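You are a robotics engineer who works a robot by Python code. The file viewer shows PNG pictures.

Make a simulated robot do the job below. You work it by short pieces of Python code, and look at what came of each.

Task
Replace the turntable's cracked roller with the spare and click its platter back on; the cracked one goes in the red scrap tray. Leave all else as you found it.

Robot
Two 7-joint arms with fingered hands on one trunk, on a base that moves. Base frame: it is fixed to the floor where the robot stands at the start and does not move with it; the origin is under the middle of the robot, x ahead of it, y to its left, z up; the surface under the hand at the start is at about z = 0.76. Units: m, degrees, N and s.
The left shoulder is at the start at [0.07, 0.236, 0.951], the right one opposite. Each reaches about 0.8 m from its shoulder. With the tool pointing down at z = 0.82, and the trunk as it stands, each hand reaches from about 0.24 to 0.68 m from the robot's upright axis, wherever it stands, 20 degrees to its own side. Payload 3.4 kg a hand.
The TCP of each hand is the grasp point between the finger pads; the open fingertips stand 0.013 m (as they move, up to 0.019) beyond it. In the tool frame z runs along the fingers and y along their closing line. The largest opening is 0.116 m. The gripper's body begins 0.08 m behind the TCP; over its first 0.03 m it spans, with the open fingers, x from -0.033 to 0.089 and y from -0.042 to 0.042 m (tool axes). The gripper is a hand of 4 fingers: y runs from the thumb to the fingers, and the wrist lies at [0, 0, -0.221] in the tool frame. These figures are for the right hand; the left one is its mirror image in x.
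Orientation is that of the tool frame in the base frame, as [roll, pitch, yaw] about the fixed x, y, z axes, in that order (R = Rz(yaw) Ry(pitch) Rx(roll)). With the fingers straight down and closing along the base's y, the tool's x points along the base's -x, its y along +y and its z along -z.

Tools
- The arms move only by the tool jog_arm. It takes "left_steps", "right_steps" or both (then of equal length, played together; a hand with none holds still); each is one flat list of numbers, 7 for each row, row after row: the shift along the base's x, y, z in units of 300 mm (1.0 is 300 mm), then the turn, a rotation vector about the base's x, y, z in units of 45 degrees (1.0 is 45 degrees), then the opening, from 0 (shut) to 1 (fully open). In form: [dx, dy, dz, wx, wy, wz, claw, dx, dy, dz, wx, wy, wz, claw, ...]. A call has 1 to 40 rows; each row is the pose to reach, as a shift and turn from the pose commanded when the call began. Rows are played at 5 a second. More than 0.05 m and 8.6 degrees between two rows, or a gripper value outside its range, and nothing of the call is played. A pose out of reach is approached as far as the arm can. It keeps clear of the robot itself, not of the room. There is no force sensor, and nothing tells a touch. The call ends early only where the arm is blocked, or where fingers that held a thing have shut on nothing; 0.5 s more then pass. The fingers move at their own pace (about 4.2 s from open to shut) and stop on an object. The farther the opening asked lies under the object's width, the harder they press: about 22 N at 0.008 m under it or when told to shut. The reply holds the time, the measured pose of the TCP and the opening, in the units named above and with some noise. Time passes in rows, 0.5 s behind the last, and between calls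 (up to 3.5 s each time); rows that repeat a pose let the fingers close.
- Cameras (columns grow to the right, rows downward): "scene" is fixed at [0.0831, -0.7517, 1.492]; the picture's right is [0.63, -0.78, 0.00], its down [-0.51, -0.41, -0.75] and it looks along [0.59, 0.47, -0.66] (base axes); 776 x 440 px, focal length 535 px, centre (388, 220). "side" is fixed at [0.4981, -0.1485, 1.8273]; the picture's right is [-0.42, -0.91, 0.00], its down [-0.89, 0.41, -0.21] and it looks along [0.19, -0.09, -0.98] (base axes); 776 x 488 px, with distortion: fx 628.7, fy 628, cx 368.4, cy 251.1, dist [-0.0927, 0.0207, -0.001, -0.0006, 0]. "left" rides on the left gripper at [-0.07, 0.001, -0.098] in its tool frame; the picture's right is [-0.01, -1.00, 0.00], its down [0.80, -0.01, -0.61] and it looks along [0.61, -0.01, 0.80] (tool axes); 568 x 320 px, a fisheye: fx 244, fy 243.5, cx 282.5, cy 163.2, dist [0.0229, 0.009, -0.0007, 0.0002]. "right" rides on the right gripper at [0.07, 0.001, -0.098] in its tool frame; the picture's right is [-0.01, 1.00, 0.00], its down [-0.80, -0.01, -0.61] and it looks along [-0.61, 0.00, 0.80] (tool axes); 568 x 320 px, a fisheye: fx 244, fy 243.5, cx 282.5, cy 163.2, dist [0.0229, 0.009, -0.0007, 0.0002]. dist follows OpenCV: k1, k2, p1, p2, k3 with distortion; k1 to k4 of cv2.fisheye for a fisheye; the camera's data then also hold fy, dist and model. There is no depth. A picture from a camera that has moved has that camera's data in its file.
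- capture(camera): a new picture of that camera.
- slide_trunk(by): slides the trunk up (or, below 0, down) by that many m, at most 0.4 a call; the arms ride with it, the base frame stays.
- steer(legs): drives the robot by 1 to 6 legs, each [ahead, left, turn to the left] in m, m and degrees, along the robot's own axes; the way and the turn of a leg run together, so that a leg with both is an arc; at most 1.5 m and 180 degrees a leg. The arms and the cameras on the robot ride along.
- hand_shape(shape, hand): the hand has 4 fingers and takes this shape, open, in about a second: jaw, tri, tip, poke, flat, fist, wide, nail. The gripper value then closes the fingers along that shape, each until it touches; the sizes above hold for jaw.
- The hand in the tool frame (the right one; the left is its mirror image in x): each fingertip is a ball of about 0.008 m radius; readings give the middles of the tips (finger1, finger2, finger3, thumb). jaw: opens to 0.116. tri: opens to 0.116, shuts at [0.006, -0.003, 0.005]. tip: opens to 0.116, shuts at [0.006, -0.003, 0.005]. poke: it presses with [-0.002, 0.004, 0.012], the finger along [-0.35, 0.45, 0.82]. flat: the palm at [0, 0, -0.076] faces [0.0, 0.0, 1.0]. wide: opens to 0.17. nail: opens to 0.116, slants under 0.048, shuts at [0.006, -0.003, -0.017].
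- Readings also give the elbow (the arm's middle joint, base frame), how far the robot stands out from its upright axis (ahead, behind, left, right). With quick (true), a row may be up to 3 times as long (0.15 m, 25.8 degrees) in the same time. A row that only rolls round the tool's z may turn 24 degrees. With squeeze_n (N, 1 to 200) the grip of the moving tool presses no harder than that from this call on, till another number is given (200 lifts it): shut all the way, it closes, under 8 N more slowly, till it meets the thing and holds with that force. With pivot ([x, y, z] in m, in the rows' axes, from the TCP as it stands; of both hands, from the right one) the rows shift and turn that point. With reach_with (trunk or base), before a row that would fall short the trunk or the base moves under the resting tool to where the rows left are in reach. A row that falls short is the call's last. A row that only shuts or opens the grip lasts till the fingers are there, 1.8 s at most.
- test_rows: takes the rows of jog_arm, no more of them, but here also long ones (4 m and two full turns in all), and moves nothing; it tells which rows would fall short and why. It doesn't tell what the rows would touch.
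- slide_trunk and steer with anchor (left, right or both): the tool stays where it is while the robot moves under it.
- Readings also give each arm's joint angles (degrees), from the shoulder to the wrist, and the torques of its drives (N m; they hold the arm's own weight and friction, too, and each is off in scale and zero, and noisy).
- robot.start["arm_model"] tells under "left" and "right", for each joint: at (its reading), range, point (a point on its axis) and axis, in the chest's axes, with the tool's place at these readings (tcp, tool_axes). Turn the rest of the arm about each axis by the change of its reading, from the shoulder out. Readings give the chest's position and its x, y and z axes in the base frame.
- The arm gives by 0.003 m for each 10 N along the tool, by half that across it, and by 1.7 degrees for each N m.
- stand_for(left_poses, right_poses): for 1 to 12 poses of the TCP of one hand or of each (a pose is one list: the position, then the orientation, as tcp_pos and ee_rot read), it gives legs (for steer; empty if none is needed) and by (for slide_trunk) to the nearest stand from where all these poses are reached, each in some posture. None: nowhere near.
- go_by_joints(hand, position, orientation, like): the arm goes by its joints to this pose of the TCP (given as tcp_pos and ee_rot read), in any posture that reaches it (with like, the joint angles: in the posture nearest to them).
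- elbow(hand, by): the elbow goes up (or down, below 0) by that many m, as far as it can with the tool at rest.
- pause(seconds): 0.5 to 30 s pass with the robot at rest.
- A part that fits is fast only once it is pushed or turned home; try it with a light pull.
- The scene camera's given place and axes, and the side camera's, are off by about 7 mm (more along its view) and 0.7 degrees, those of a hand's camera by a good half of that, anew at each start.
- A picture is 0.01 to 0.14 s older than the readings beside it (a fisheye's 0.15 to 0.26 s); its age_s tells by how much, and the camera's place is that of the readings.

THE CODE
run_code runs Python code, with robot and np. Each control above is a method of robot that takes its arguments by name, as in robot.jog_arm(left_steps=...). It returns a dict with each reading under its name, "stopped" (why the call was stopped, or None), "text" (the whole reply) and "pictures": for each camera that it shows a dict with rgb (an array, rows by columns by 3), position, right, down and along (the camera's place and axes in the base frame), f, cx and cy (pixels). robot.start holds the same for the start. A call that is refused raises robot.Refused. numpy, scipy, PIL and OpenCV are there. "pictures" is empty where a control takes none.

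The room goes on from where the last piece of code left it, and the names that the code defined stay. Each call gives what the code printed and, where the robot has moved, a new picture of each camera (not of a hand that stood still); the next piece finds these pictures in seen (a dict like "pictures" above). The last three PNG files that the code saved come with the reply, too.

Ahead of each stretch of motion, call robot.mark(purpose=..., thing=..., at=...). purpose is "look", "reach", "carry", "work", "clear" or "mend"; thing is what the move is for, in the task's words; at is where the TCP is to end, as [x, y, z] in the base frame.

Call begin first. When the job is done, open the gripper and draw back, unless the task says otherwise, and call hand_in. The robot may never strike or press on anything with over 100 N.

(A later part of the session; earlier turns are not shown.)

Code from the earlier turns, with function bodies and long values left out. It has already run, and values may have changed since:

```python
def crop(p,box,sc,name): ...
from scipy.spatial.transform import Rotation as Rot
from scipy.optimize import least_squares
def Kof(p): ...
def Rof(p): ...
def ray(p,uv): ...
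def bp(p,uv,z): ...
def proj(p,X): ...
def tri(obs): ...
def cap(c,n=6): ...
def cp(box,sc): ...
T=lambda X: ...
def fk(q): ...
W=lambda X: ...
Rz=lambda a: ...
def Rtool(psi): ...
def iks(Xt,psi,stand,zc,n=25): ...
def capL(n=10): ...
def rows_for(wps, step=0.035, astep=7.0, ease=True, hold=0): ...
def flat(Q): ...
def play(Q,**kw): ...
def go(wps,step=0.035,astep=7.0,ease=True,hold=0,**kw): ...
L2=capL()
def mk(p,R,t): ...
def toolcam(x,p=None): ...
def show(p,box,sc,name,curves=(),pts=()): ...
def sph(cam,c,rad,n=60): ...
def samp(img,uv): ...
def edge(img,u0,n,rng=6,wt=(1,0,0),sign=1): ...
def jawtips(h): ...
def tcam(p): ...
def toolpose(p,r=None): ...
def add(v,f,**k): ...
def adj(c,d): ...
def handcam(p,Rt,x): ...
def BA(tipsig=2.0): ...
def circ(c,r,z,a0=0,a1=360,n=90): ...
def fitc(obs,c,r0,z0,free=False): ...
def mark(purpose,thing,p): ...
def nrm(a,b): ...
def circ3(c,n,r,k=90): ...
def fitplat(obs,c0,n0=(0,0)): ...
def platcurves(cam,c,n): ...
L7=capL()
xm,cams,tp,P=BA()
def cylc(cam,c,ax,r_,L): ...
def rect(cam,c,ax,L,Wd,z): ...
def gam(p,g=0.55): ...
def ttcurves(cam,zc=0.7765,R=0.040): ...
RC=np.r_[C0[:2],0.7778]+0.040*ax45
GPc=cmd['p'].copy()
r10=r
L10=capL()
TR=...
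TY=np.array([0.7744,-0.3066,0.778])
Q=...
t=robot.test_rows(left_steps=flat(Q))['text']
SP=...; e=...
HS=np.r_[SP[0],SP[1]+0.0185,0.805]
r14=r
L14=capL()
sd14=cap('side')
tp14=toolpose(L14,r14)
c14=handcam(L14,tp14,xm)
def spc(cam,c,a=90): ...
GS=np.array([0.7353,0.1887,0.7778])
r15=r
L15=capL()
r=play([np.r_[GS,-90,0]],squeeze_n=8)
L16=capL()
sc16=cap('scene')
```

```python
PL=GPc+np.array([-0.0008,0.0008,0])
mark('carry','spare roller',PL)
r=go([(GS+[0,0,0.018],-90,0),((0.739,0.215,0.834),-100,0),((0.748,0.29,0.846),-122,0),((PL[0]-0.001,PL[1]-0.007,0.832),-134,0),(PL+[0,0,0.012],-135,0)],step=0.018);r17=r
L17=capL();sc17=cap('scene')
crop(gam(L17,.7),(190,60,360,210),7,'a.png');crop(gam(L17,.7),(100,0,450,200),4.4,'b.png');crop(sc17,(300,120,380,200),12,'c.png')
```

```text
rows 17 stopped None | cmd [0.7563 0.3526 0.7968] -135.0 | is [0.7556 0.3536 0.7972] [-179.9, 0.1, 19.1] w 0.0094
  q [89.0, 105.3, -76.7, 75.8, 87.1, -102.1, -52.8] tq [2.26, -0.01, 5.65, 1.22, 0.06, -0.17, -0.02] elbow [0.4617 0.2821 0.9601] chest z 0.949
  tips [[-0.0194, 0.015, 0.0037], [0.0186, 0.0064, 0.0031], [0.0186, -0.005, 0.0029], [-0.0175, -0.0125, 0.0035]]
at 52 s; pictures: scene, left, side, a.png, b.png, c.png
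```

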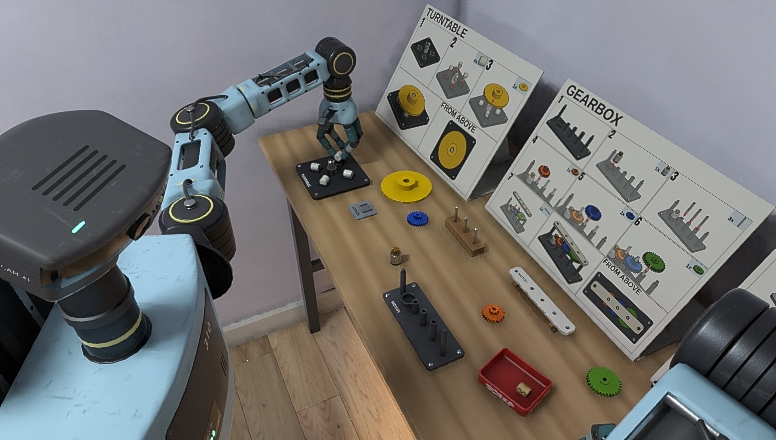

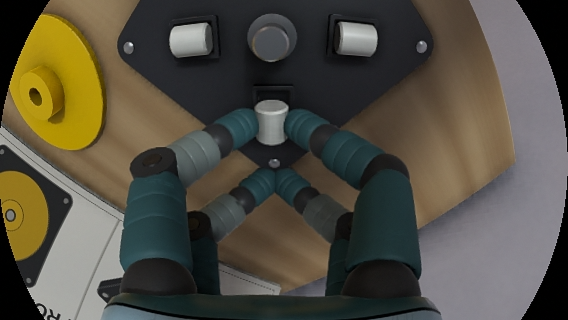

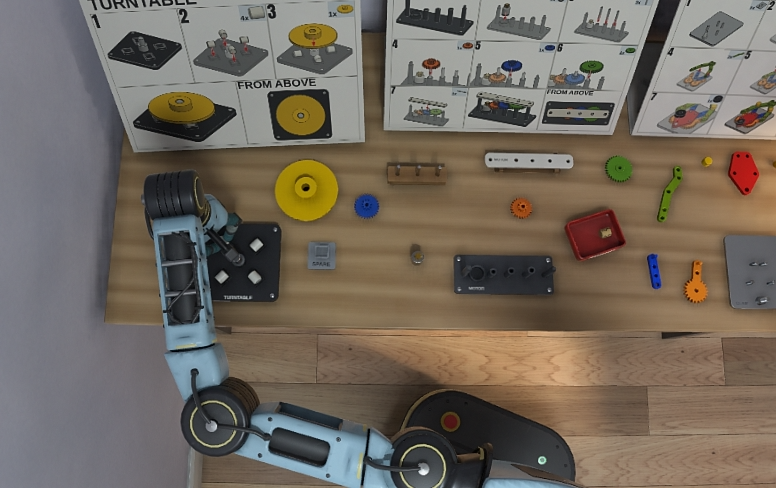

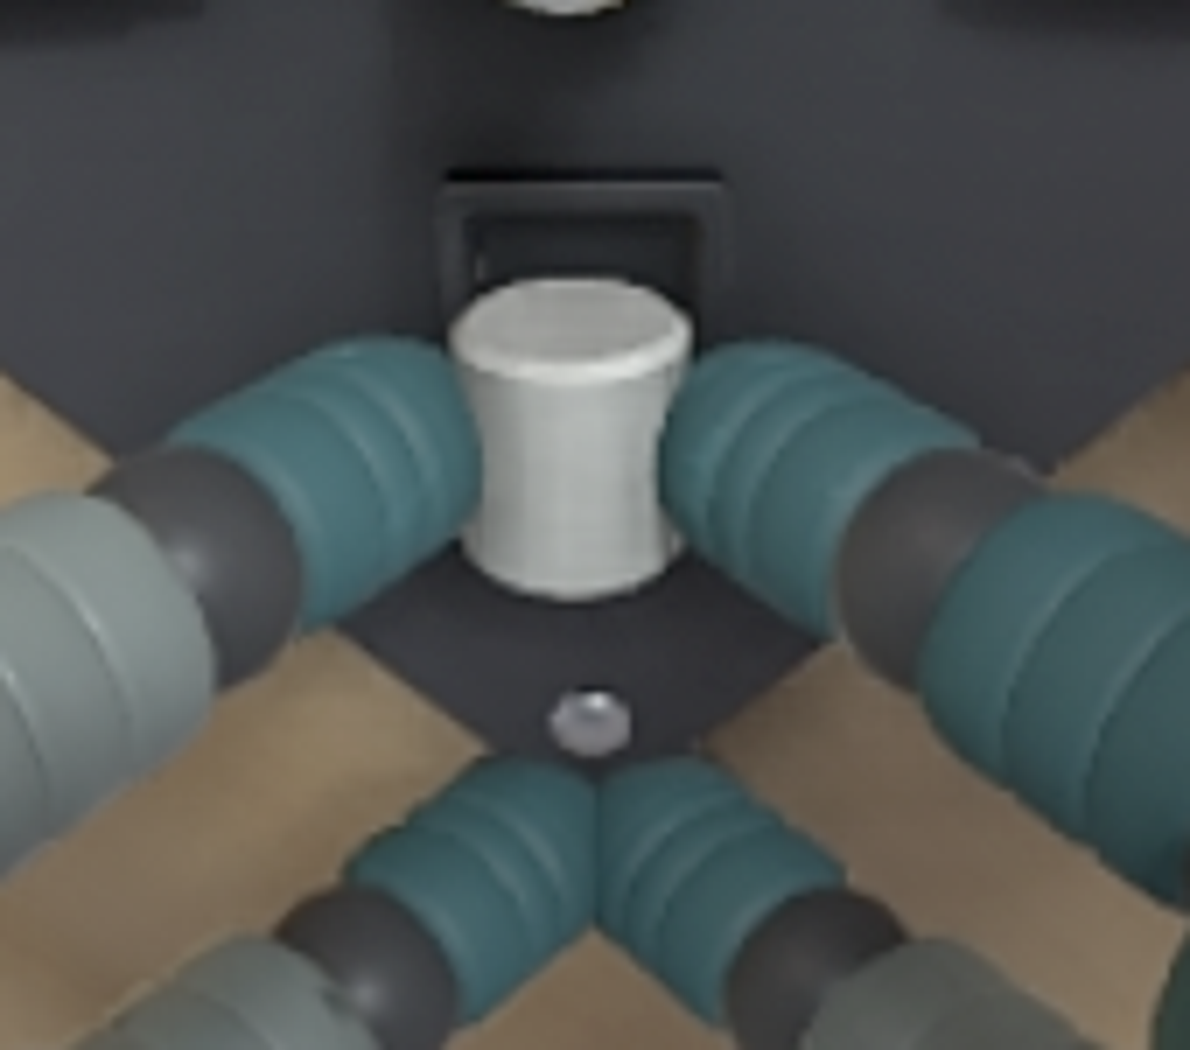

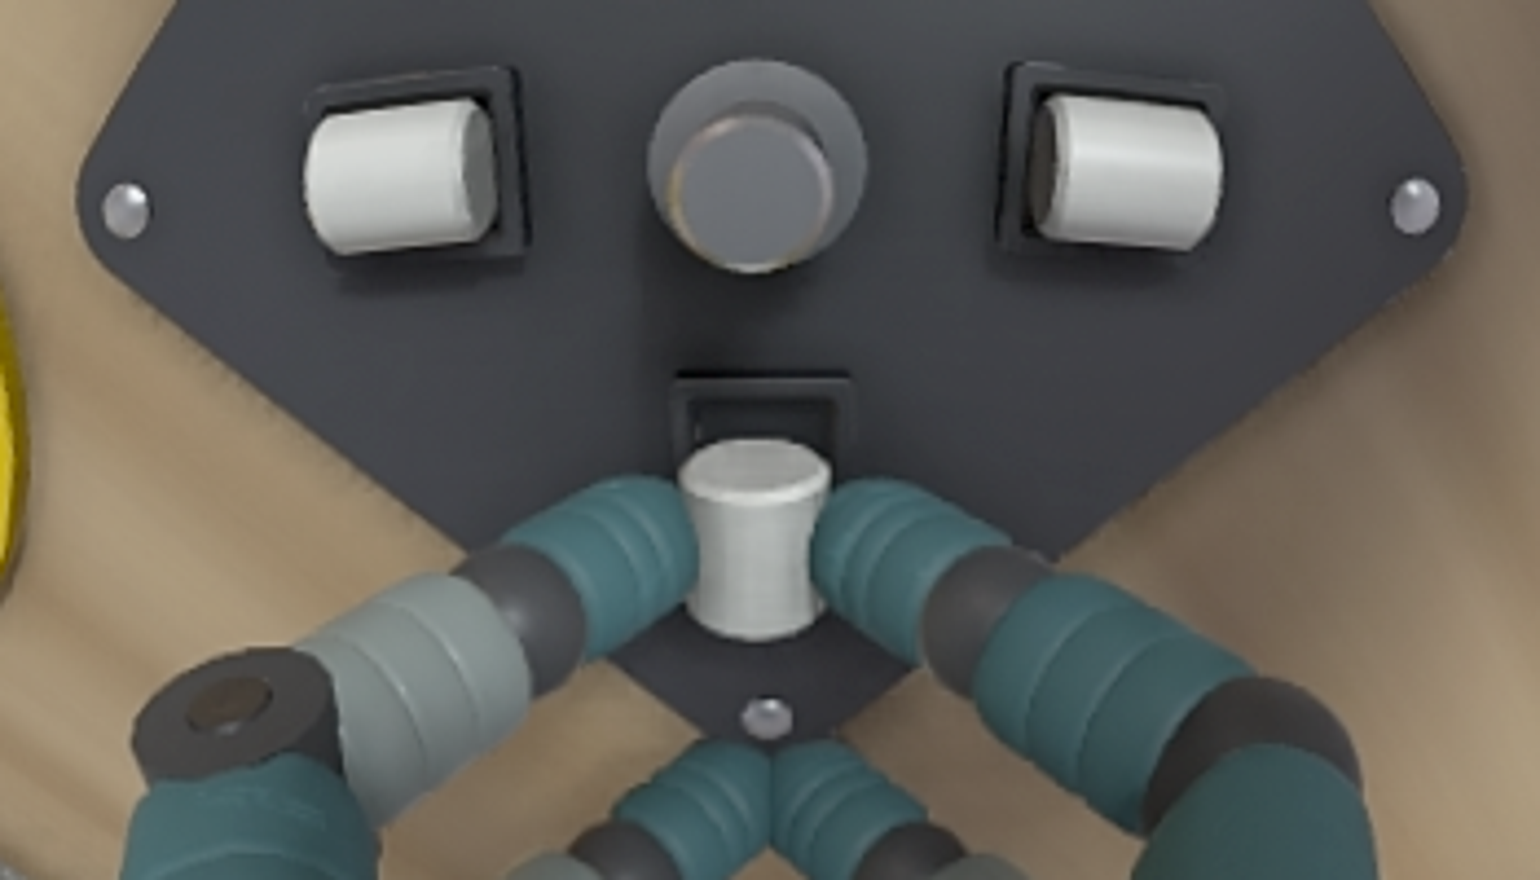

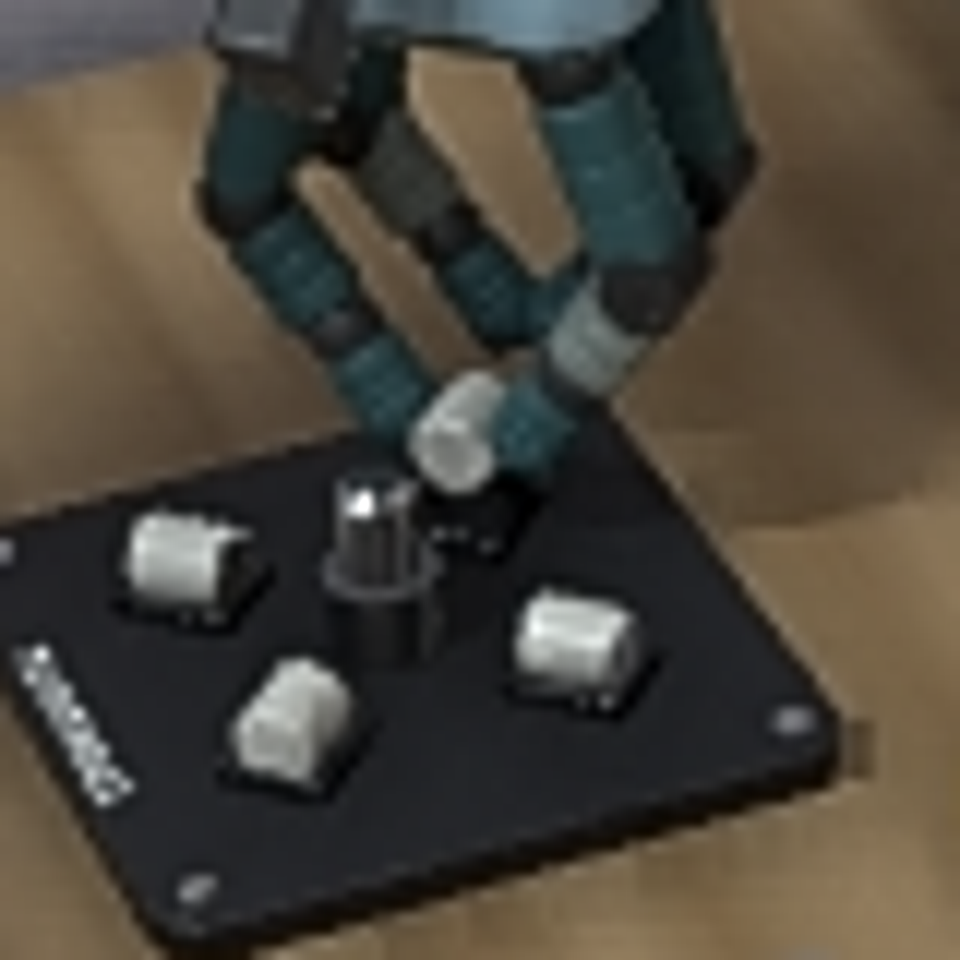

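```python
def blob(p,uv,R=8):
    g=p['rgb'].astype(float).mean(2);uv=np.array(uv,float)
    for i in range(3):
        yy,xx=np.mgrid[:g.shape[0],:g.shape[1]];d=np.hypot(xx-uv[0],yy-uv[1]);m=d<R;bg=np.median(g[(d>R-1.5)&m]);fg=np.median(g[d<2.5])
        w=np.clip((g-bg-0.1*(fg-bg))/(0.3*(fg-bg)),0,1)*m;uv=np.array([(w*xx).sum(),(w*yy).sum()])/w.sum()
    return uv
def pnp(p,r,keys,extra=()):
    R,t=toolpose(p,r);c=handcam(p,(R,t),xm)
    X=[P[k] for k in keys]+[e[0] for e in extra];uv=np.array([blob(p,proj(c,P[k])) for k in keys]+[e[1] for e in extra])
    f=lambda d:np.r_[((proj(handcam(p,(Rot.from_rotvec(d[3:]).as_matrix()@R,t+d[:3]),xm),X)-uv)/0.25).ravel(),d[:3]/0.002,d[3:]/0.0015]
    s=least_squares(f,np.zeros(6),x_scale=0.001);print('  pnp d',s.x*1000,'res',(s.fun[:-6]*0.25).round(2))
    return Rot.from_rotvec(s.x[3:]).as_matrix()@R,t+s.x[:3]
t10=pnp(L10,r10,['sBR','sFL','sBL']);t17=pnp(L17,r17,['sBR','sFL','sBL'])
a=cp((190,60),7);tc=toolcam(xm)
ro=bp(tc,a(590,438),0.007);rn=bp(tc,a(571,438),0.007);print(ro,rn)
Xo=t10[0]@ro+t10[1];Xn=t17[0]@rn+t17[1];print(t10[1],t17[1],Xo,Xn,RC,'need',Xo-Xn)
```

```text
pnp d [ 0.6187 -0.8474  1.4094  9.1022 -5.9224 -1.717 ] res [ 1.47 -1.39 -0.74 -1.45 -0.64  3.48]
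  pnp d [ 0.2923 -0.1174  0.4467 -0.7032  0.251  -0.7114] res [-0.2  -0.02 -0.03  0.22  0.16 -0.24]
[-0.0181  0.0005  0.007 ] [-0.0181  0.0018  0.007 ]
[0.7569 0.3517 0.7872] [0.756  0.353  0.7984] [0.7444 0.3386 0.78  ] [0.7445 0.3388 0.7914] [0.7439 0.3389 0.7778] need [-0.     -0.0002 -0.0114]
at 52 s; pictures: none, as the robot has not moved
```

```python
PL2=np.r_[PL[:2]+[-0.0003,0.0001],0.784]
mark('carry','spare roller',PL2)
r=play([np.r_[PL2[:2],z,-135,0] for z in [0.792,0.788,0.7855,0.784]]);r18=r
L18=capL();sc18=cap('scene')
print(pnp(L10,r10,['sBR','sFL'])[1],pnp(L18,r18,['sBR','sFL'])[1])
crop(gam(L18,.7),(190,60,360,210),7,'a.png');crop(sc18,(300,120,380,200),12,'c.png')
```

```text
rows 4 stopped None | cmd [0.756  0.3527 0.784 ] -135.0 | is [0.7554 0.3524 0.7847] [-179.9, 0.1, 19.2] w 0.0095
  q [88.4, 105.8, -78.6, 76.4, 88.0, -99.7, -52.5] tq [2.05, -0.85, 5.47, 0.66, 0.08, -0.14, -0.06] elbow [0.4613 0.2801 0.9581] chest z 0.9491
  tips [[-0.0194, 0.015, 0.0037], [0.0186, 0.0064, 0.0031], [0.0186, -0.005, 0.0029], [-0.0175, -0.0125, 0.0035]]
  pnp d [ 0.1271 -0.7431 -0.498   0.0838  0.0665 -0.8642] res [-0.02 -0.08 -0.02  0.08]
  pnp d [-0.1462  0.1817  0.0948  0.1077  0.1126 -1.0318] res [-0.02 -0.09 -0.02  0.09]
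[0.7564 0.3518 0.7853] [0.756  0.3529 0.7852]
at 54 s; pictures: scene, left, side, a.png, c.png
```

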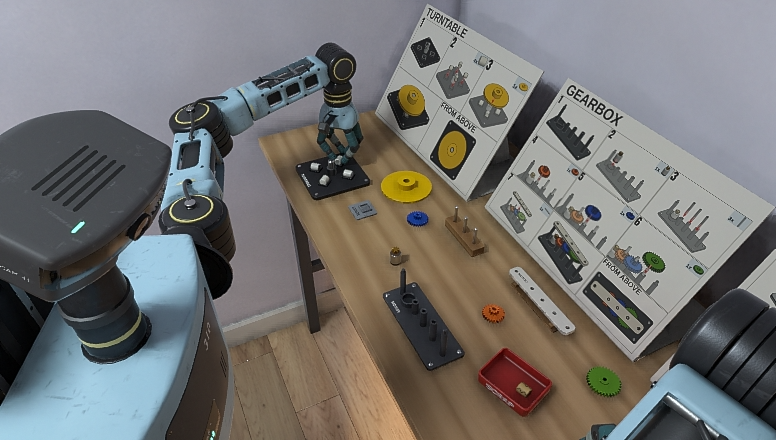

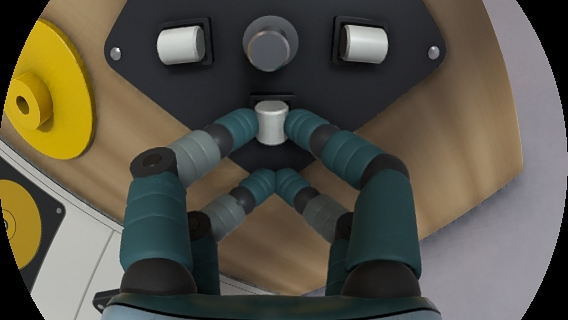

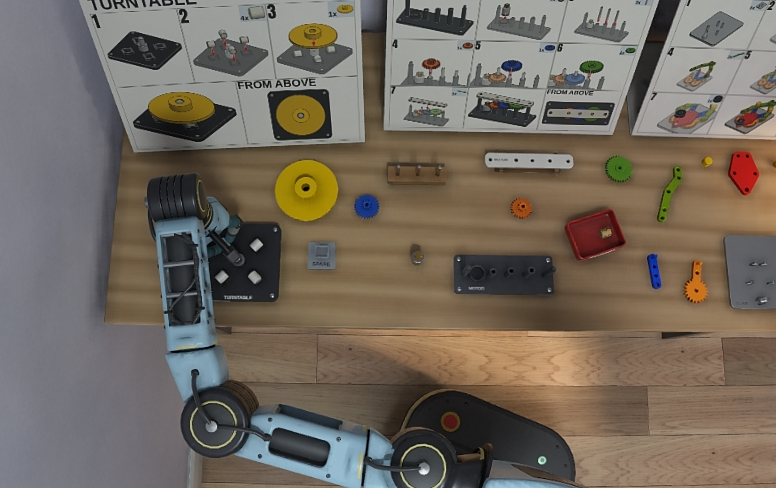

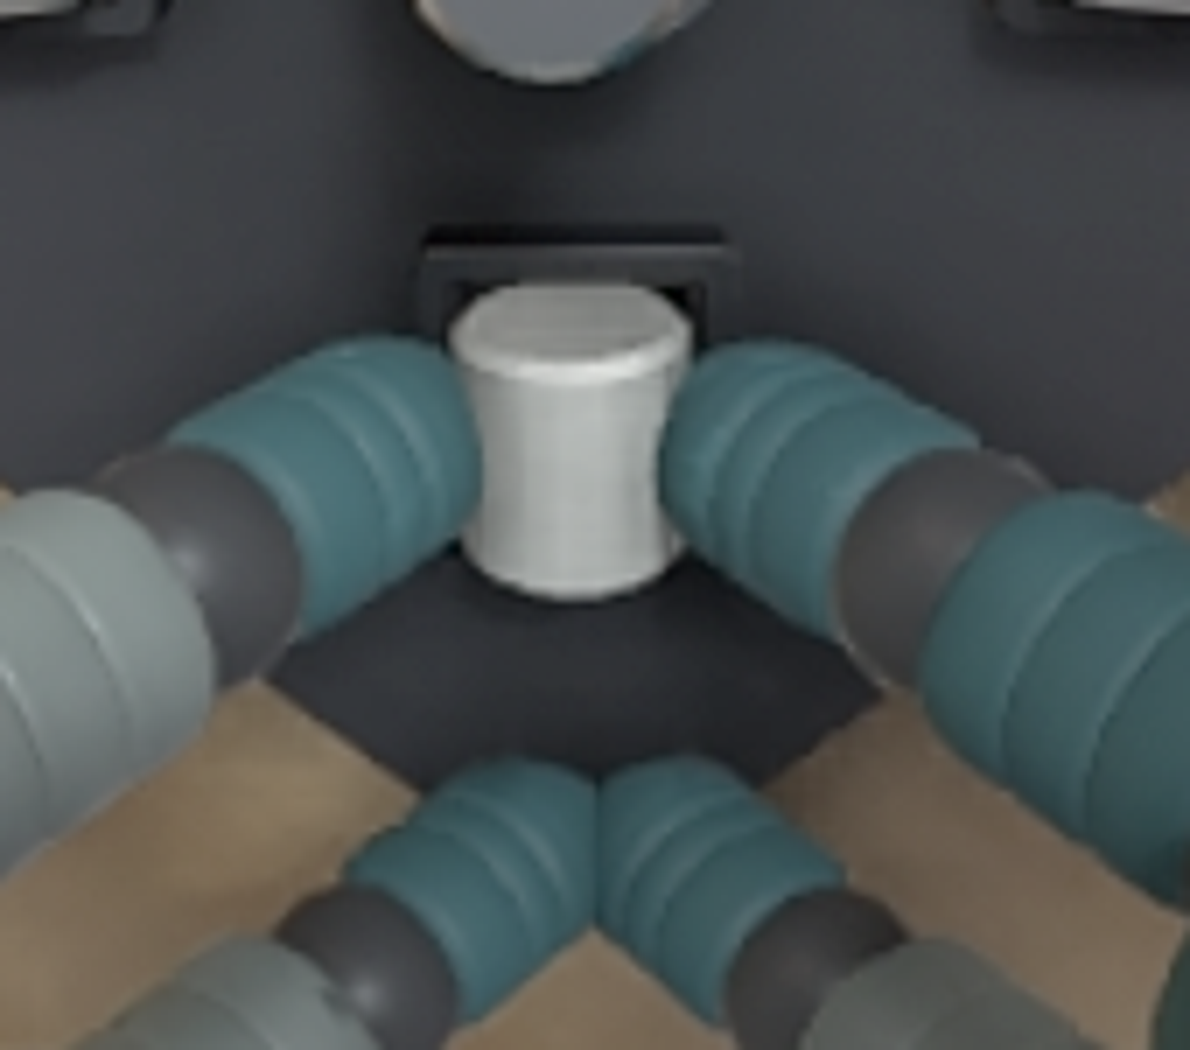

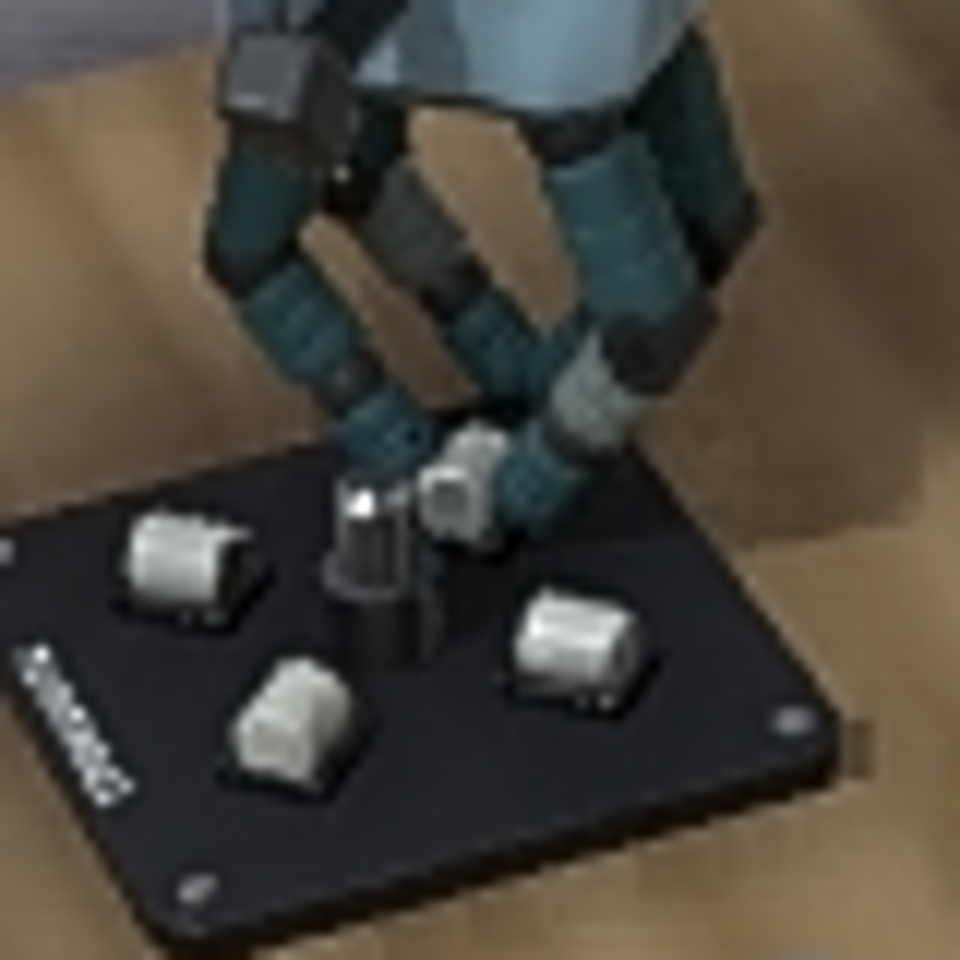

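```python
mark('clear','spare roller',np.r_[PL2[:2],0.822])
r=play([np.r_[PL2[:2],z,-135,g] for z,g in [(0.784,0.235),(0.790,0.26),(0.805,0.30),(0.822,0.34)]]);r19=r
L19=capL();sc19=cap('scene')
t19=pnp(L19,r19,['sBR','sFL','sBL']);c19=handcam(L19,t19,xm)
show(gam(L19),(170,0,380,130),7,'a.png',ttcurves(c19,0.7778));crop(sc19,(300,130,380,210),12,'b.png')
a=cp((0,0),2.5);b=cp((285,110),8)
PH,e=tri([(cams['L7'],a(679,183)),(cams['sc'],b(968,567)),(cams['sd'],(305,187))]);print(PH,e)
show(L7,(180,0,370,150),7,'c.png',platcurves(cams['L7'],PH,np.array([0,0,1.])))
```

```text
rows 4 stopped None | cmd [0.756  0.3527 0.822 ] -135.0 | is [0.7559 0.354  0.8224] [-180.0, 0.1, 19.2] w 0.0379
  q [89.0, 103.9, -71.8, 74.1, 85.4, -106.6, -53.4] tq [2.76, -0.67, 5.89, 0.76, -0.05, -0.31, -0.08] elbow [0.4717 0.283  0.9623] chest z 0.949
  tips [[-0.0193, 0.0284, 0.0046], [0.0189, 0.0265, 0.005], [0.0192, -0.0271, 0.0042], [-0.0182, -0.0271, 0.0054]]
  pnp d [-0.3286 -0.6244 -1.3044 -0.2915 -0.001  -0.2305] res [-0.1  -0.03 -0.05  0.11  0.12 -0.1 ]
[0.8484 0.2017 0.7787] [array([-0.4, -0. ]), array([-0. , -0.1]), array([0.1, 0.1])]
at 56 s; pictures: scene, left, side, a.png, b.png, c.png
```

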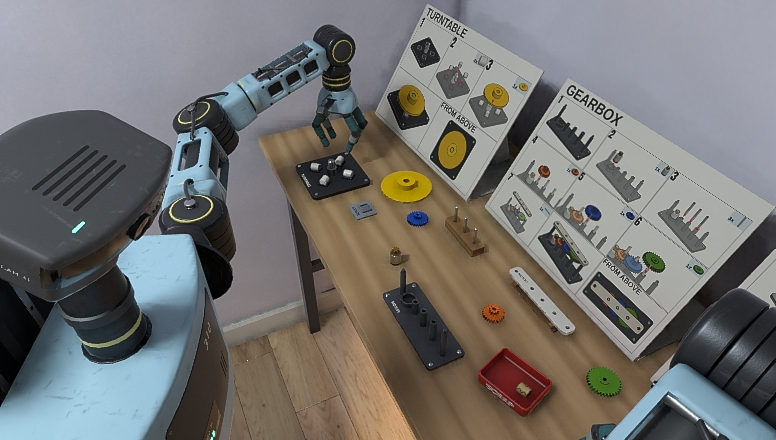

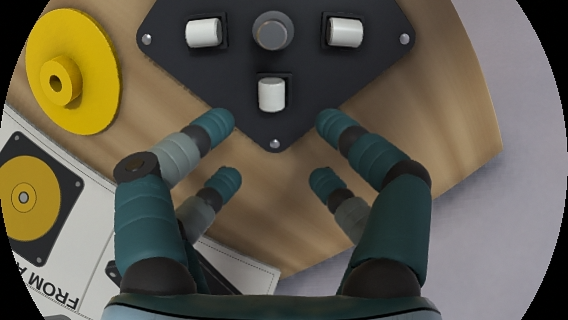

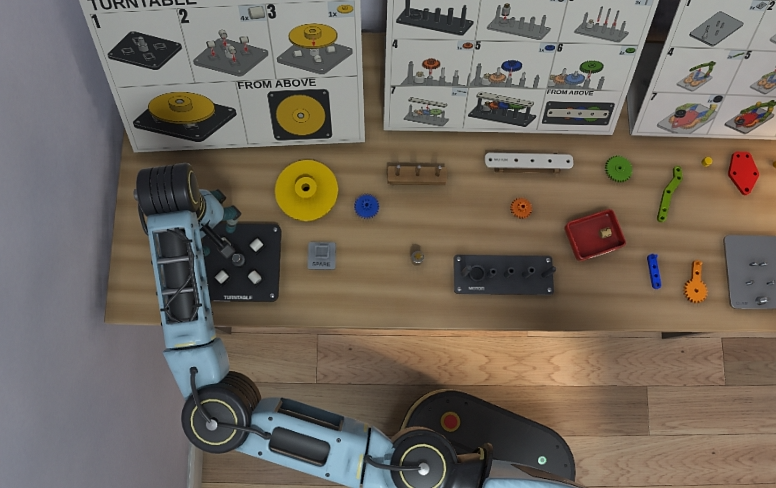

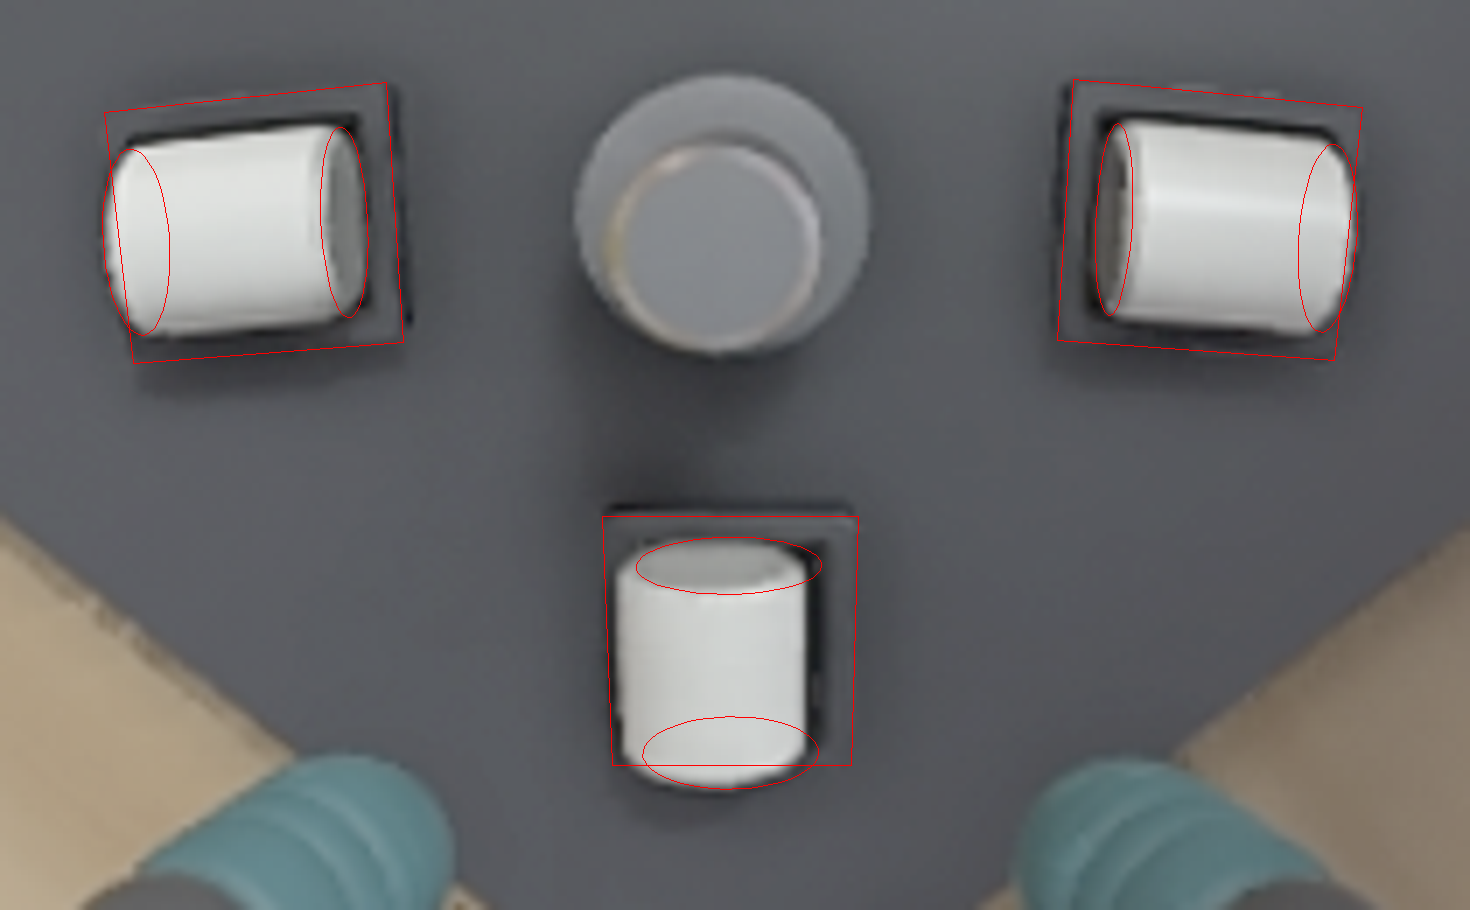

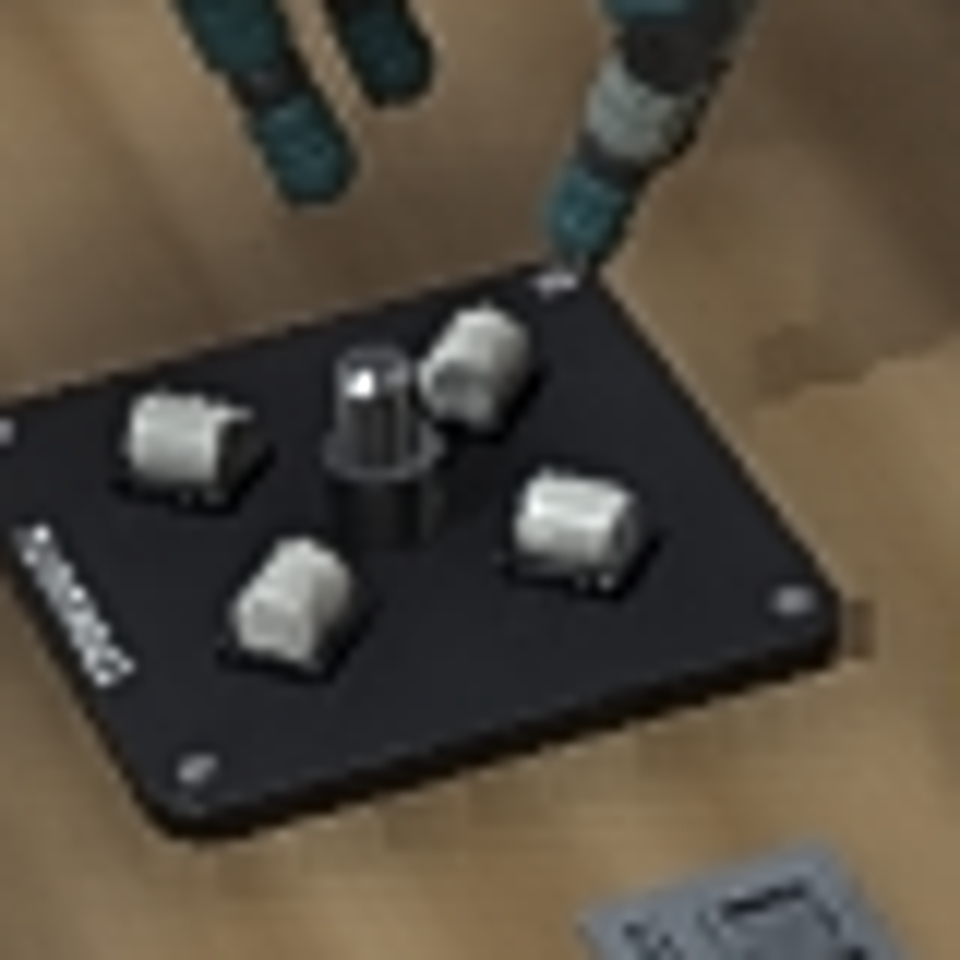

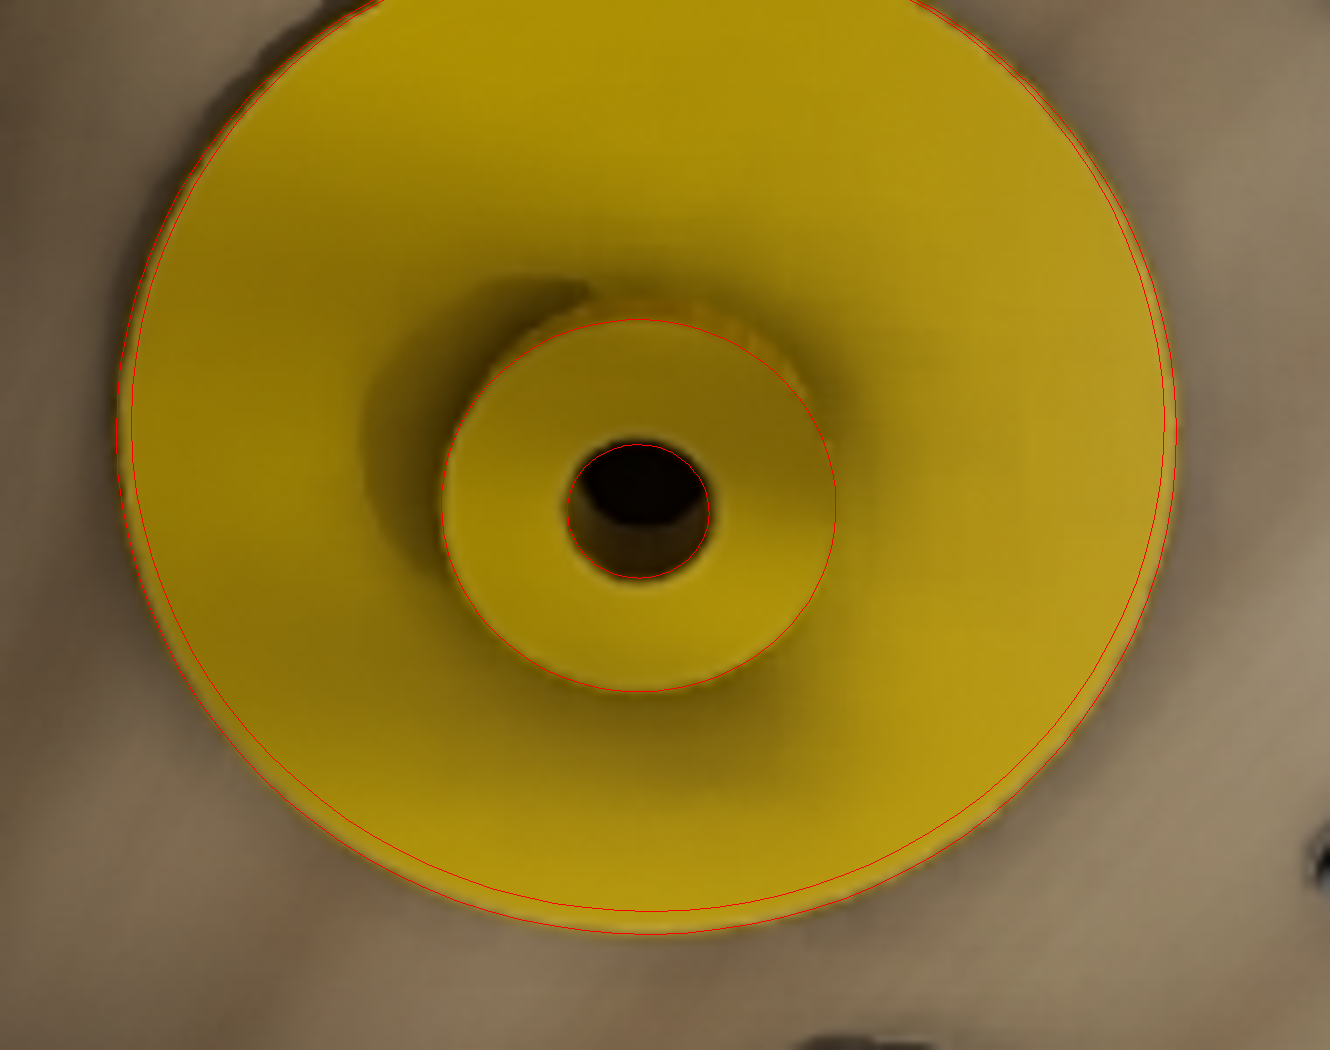

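```python
G2=np.array([0.8487,0.2014,0.7782])
mark('reach','platter',G2)
r=go([((0.785,0.305,0.832),-135,0.39),((0.836,0.222,0.822),-135,0.39),(G2+[0,0,0.018],-135,0.39),(G2,-135,0.33)],step=0.022);r20=r
L20=capL();sc20=cap('scene');t20=toolpose(L20,r20);c20=handcam(L20,t20,xm);print(t20[1],t20[1]-PH)
show(L20,(160,30,390,230),6,'a.png',platcurves(c20,PH,np.array([0,0,1.])),[proj(toolcam(xm),[0,0,0])]);crop(sc20,(365,130,445,210),12,'b.png')
```

```text
rows 12 stopped None | cmd [0.8487 0.2014 0.7782] -135.0 | is [0.8469 0.2022 0.7795] [-179.9, 0.1, 19.1] w 0.0382
  q [81.5, 86.1, -71.6, 79.0, 87.5, -99.7, -30.5] tq [6.81, 1.68, 5.51, 0.73, 0.05, -0.14, -0.07] elbow [0.5488 0.2482 0.9563] chest z 0.949
  tips [[-0.0185, 0.0267, 0.0042], [0.0192, 0.0271, 0.0039], [0.0192, -0.0265, 0.0046], [-0.0182, -0.0271, 0.0054]]
[0.8473 0.2025 0.7795] [-0.0011  0.0009  0.0008]
at 59 s; pictures: scene, left, side, a.png, b.png
```

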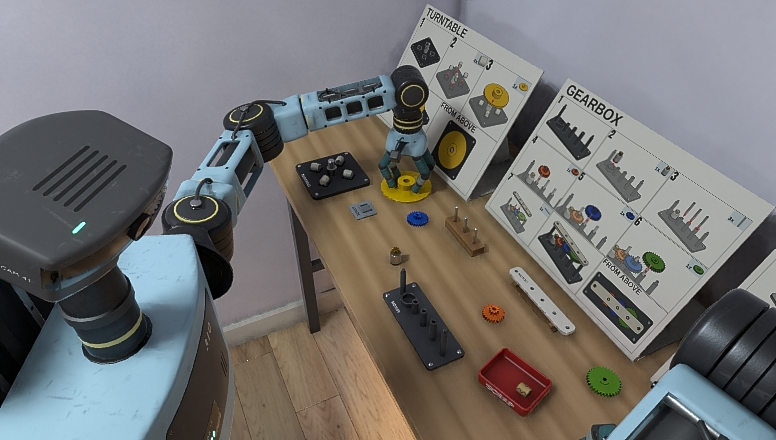

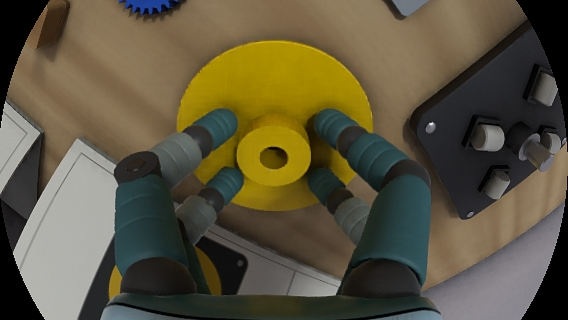

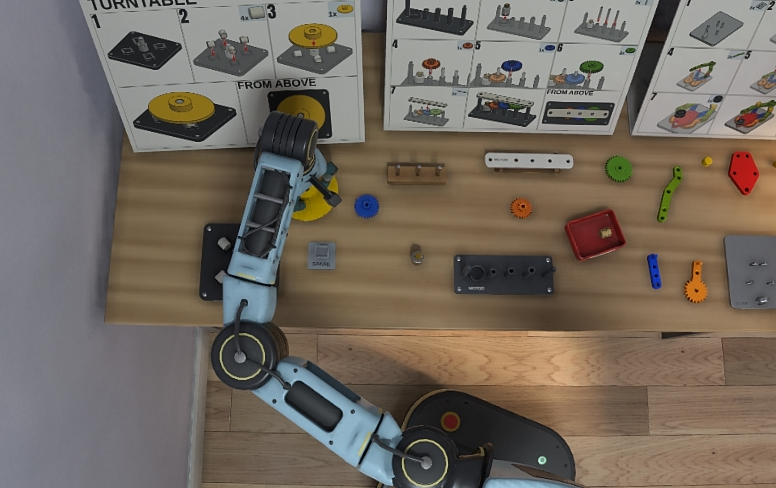

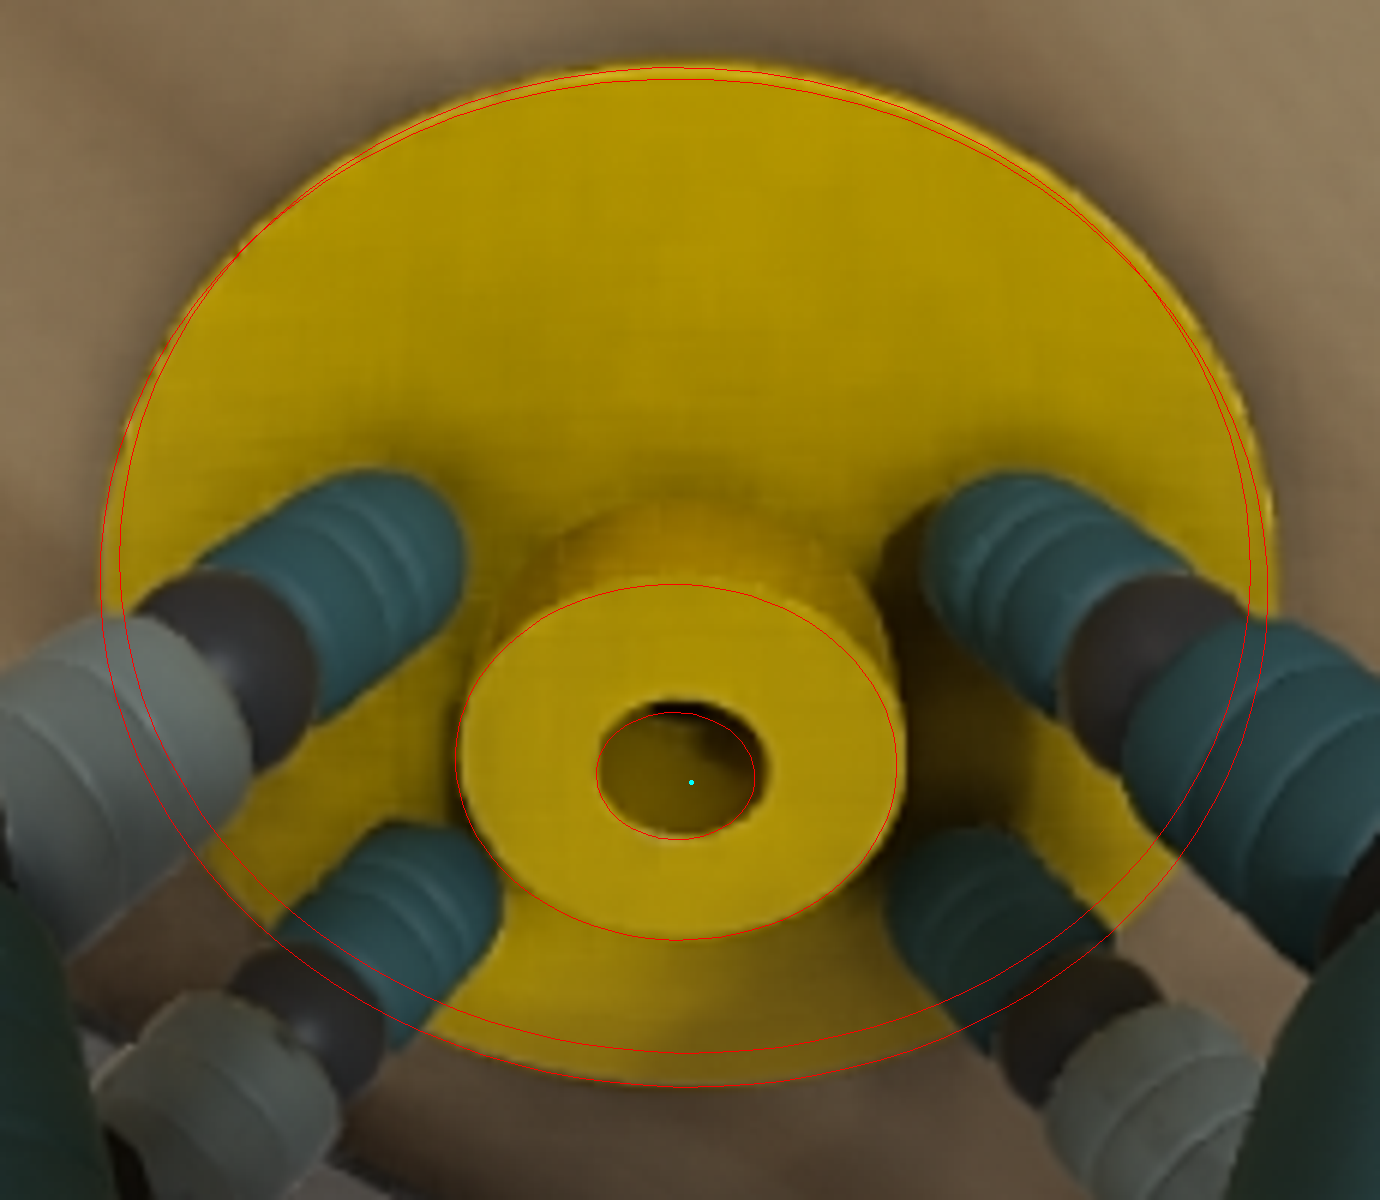

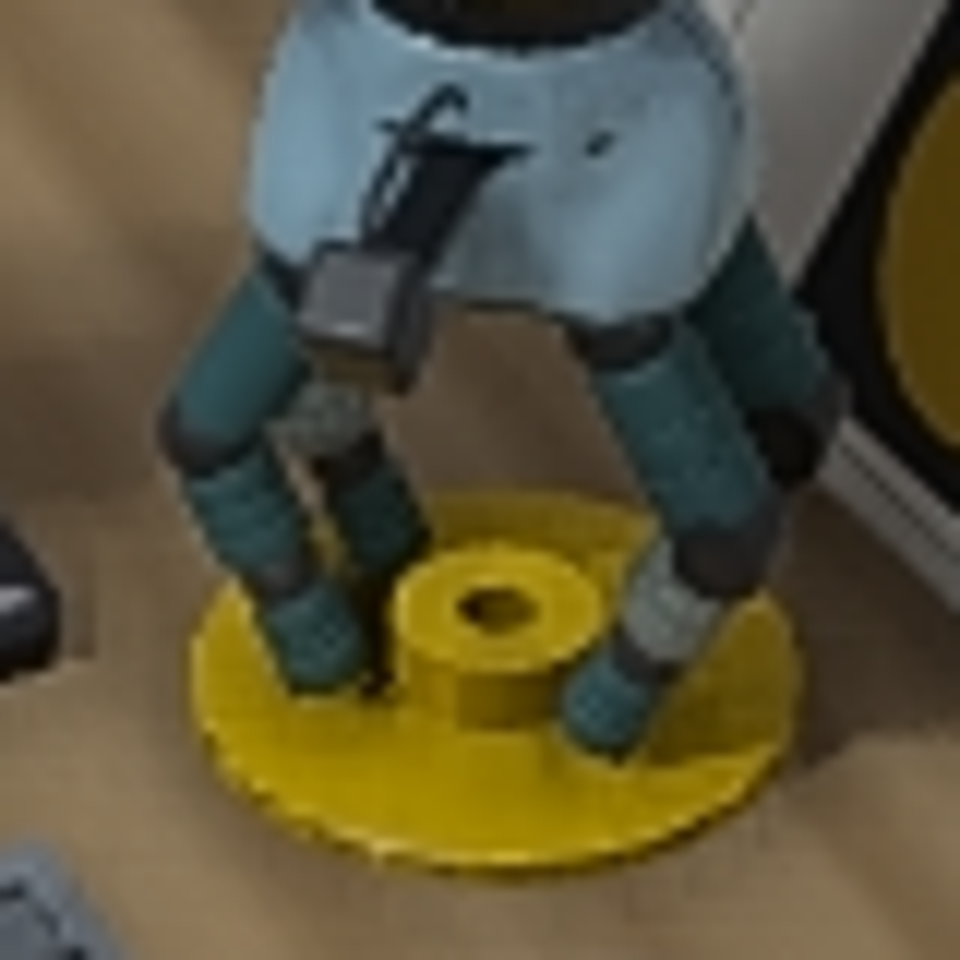

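```python
G3=G2+[0.0002,-0.0005,-0.0014]
r=play([np.r_[G3,-135,0.26],np.r_[G3,-135,0]],squeeze_n=9);r21=r
L21=capL();sc21=cap('scene')
crop(L21,(160,30,390,230),6,'a.png');crop(sc21,(365,130,445,210),12,'b.png')
```

```text
rows 2 stopped None | cmd [0.8489 0.2009 0.7768] -135.0 | is [0.8482 0.2015 0.7778] [-179.9, 0.1, 19.2] w 0.0267
  q [81.3, 86.1, -71.6, 79.2, 87.5, -99.5, -30.3] tq [7.19, 1.61, 5.92, 1.07, 0.08, -0.15, -0.05] elbow [0.5488 0.2482 0.9563] chest z 0.949
  tips [[-0.0185, 0.0169, 0.0032], [0.0183, 0.0167, 0.0022], [0.0194, -0.0174, 0.0034], [-0.0182, -0.0182, 0.0034]]
at 60 s; pictures: scene, left, side, a.png, b.png
```

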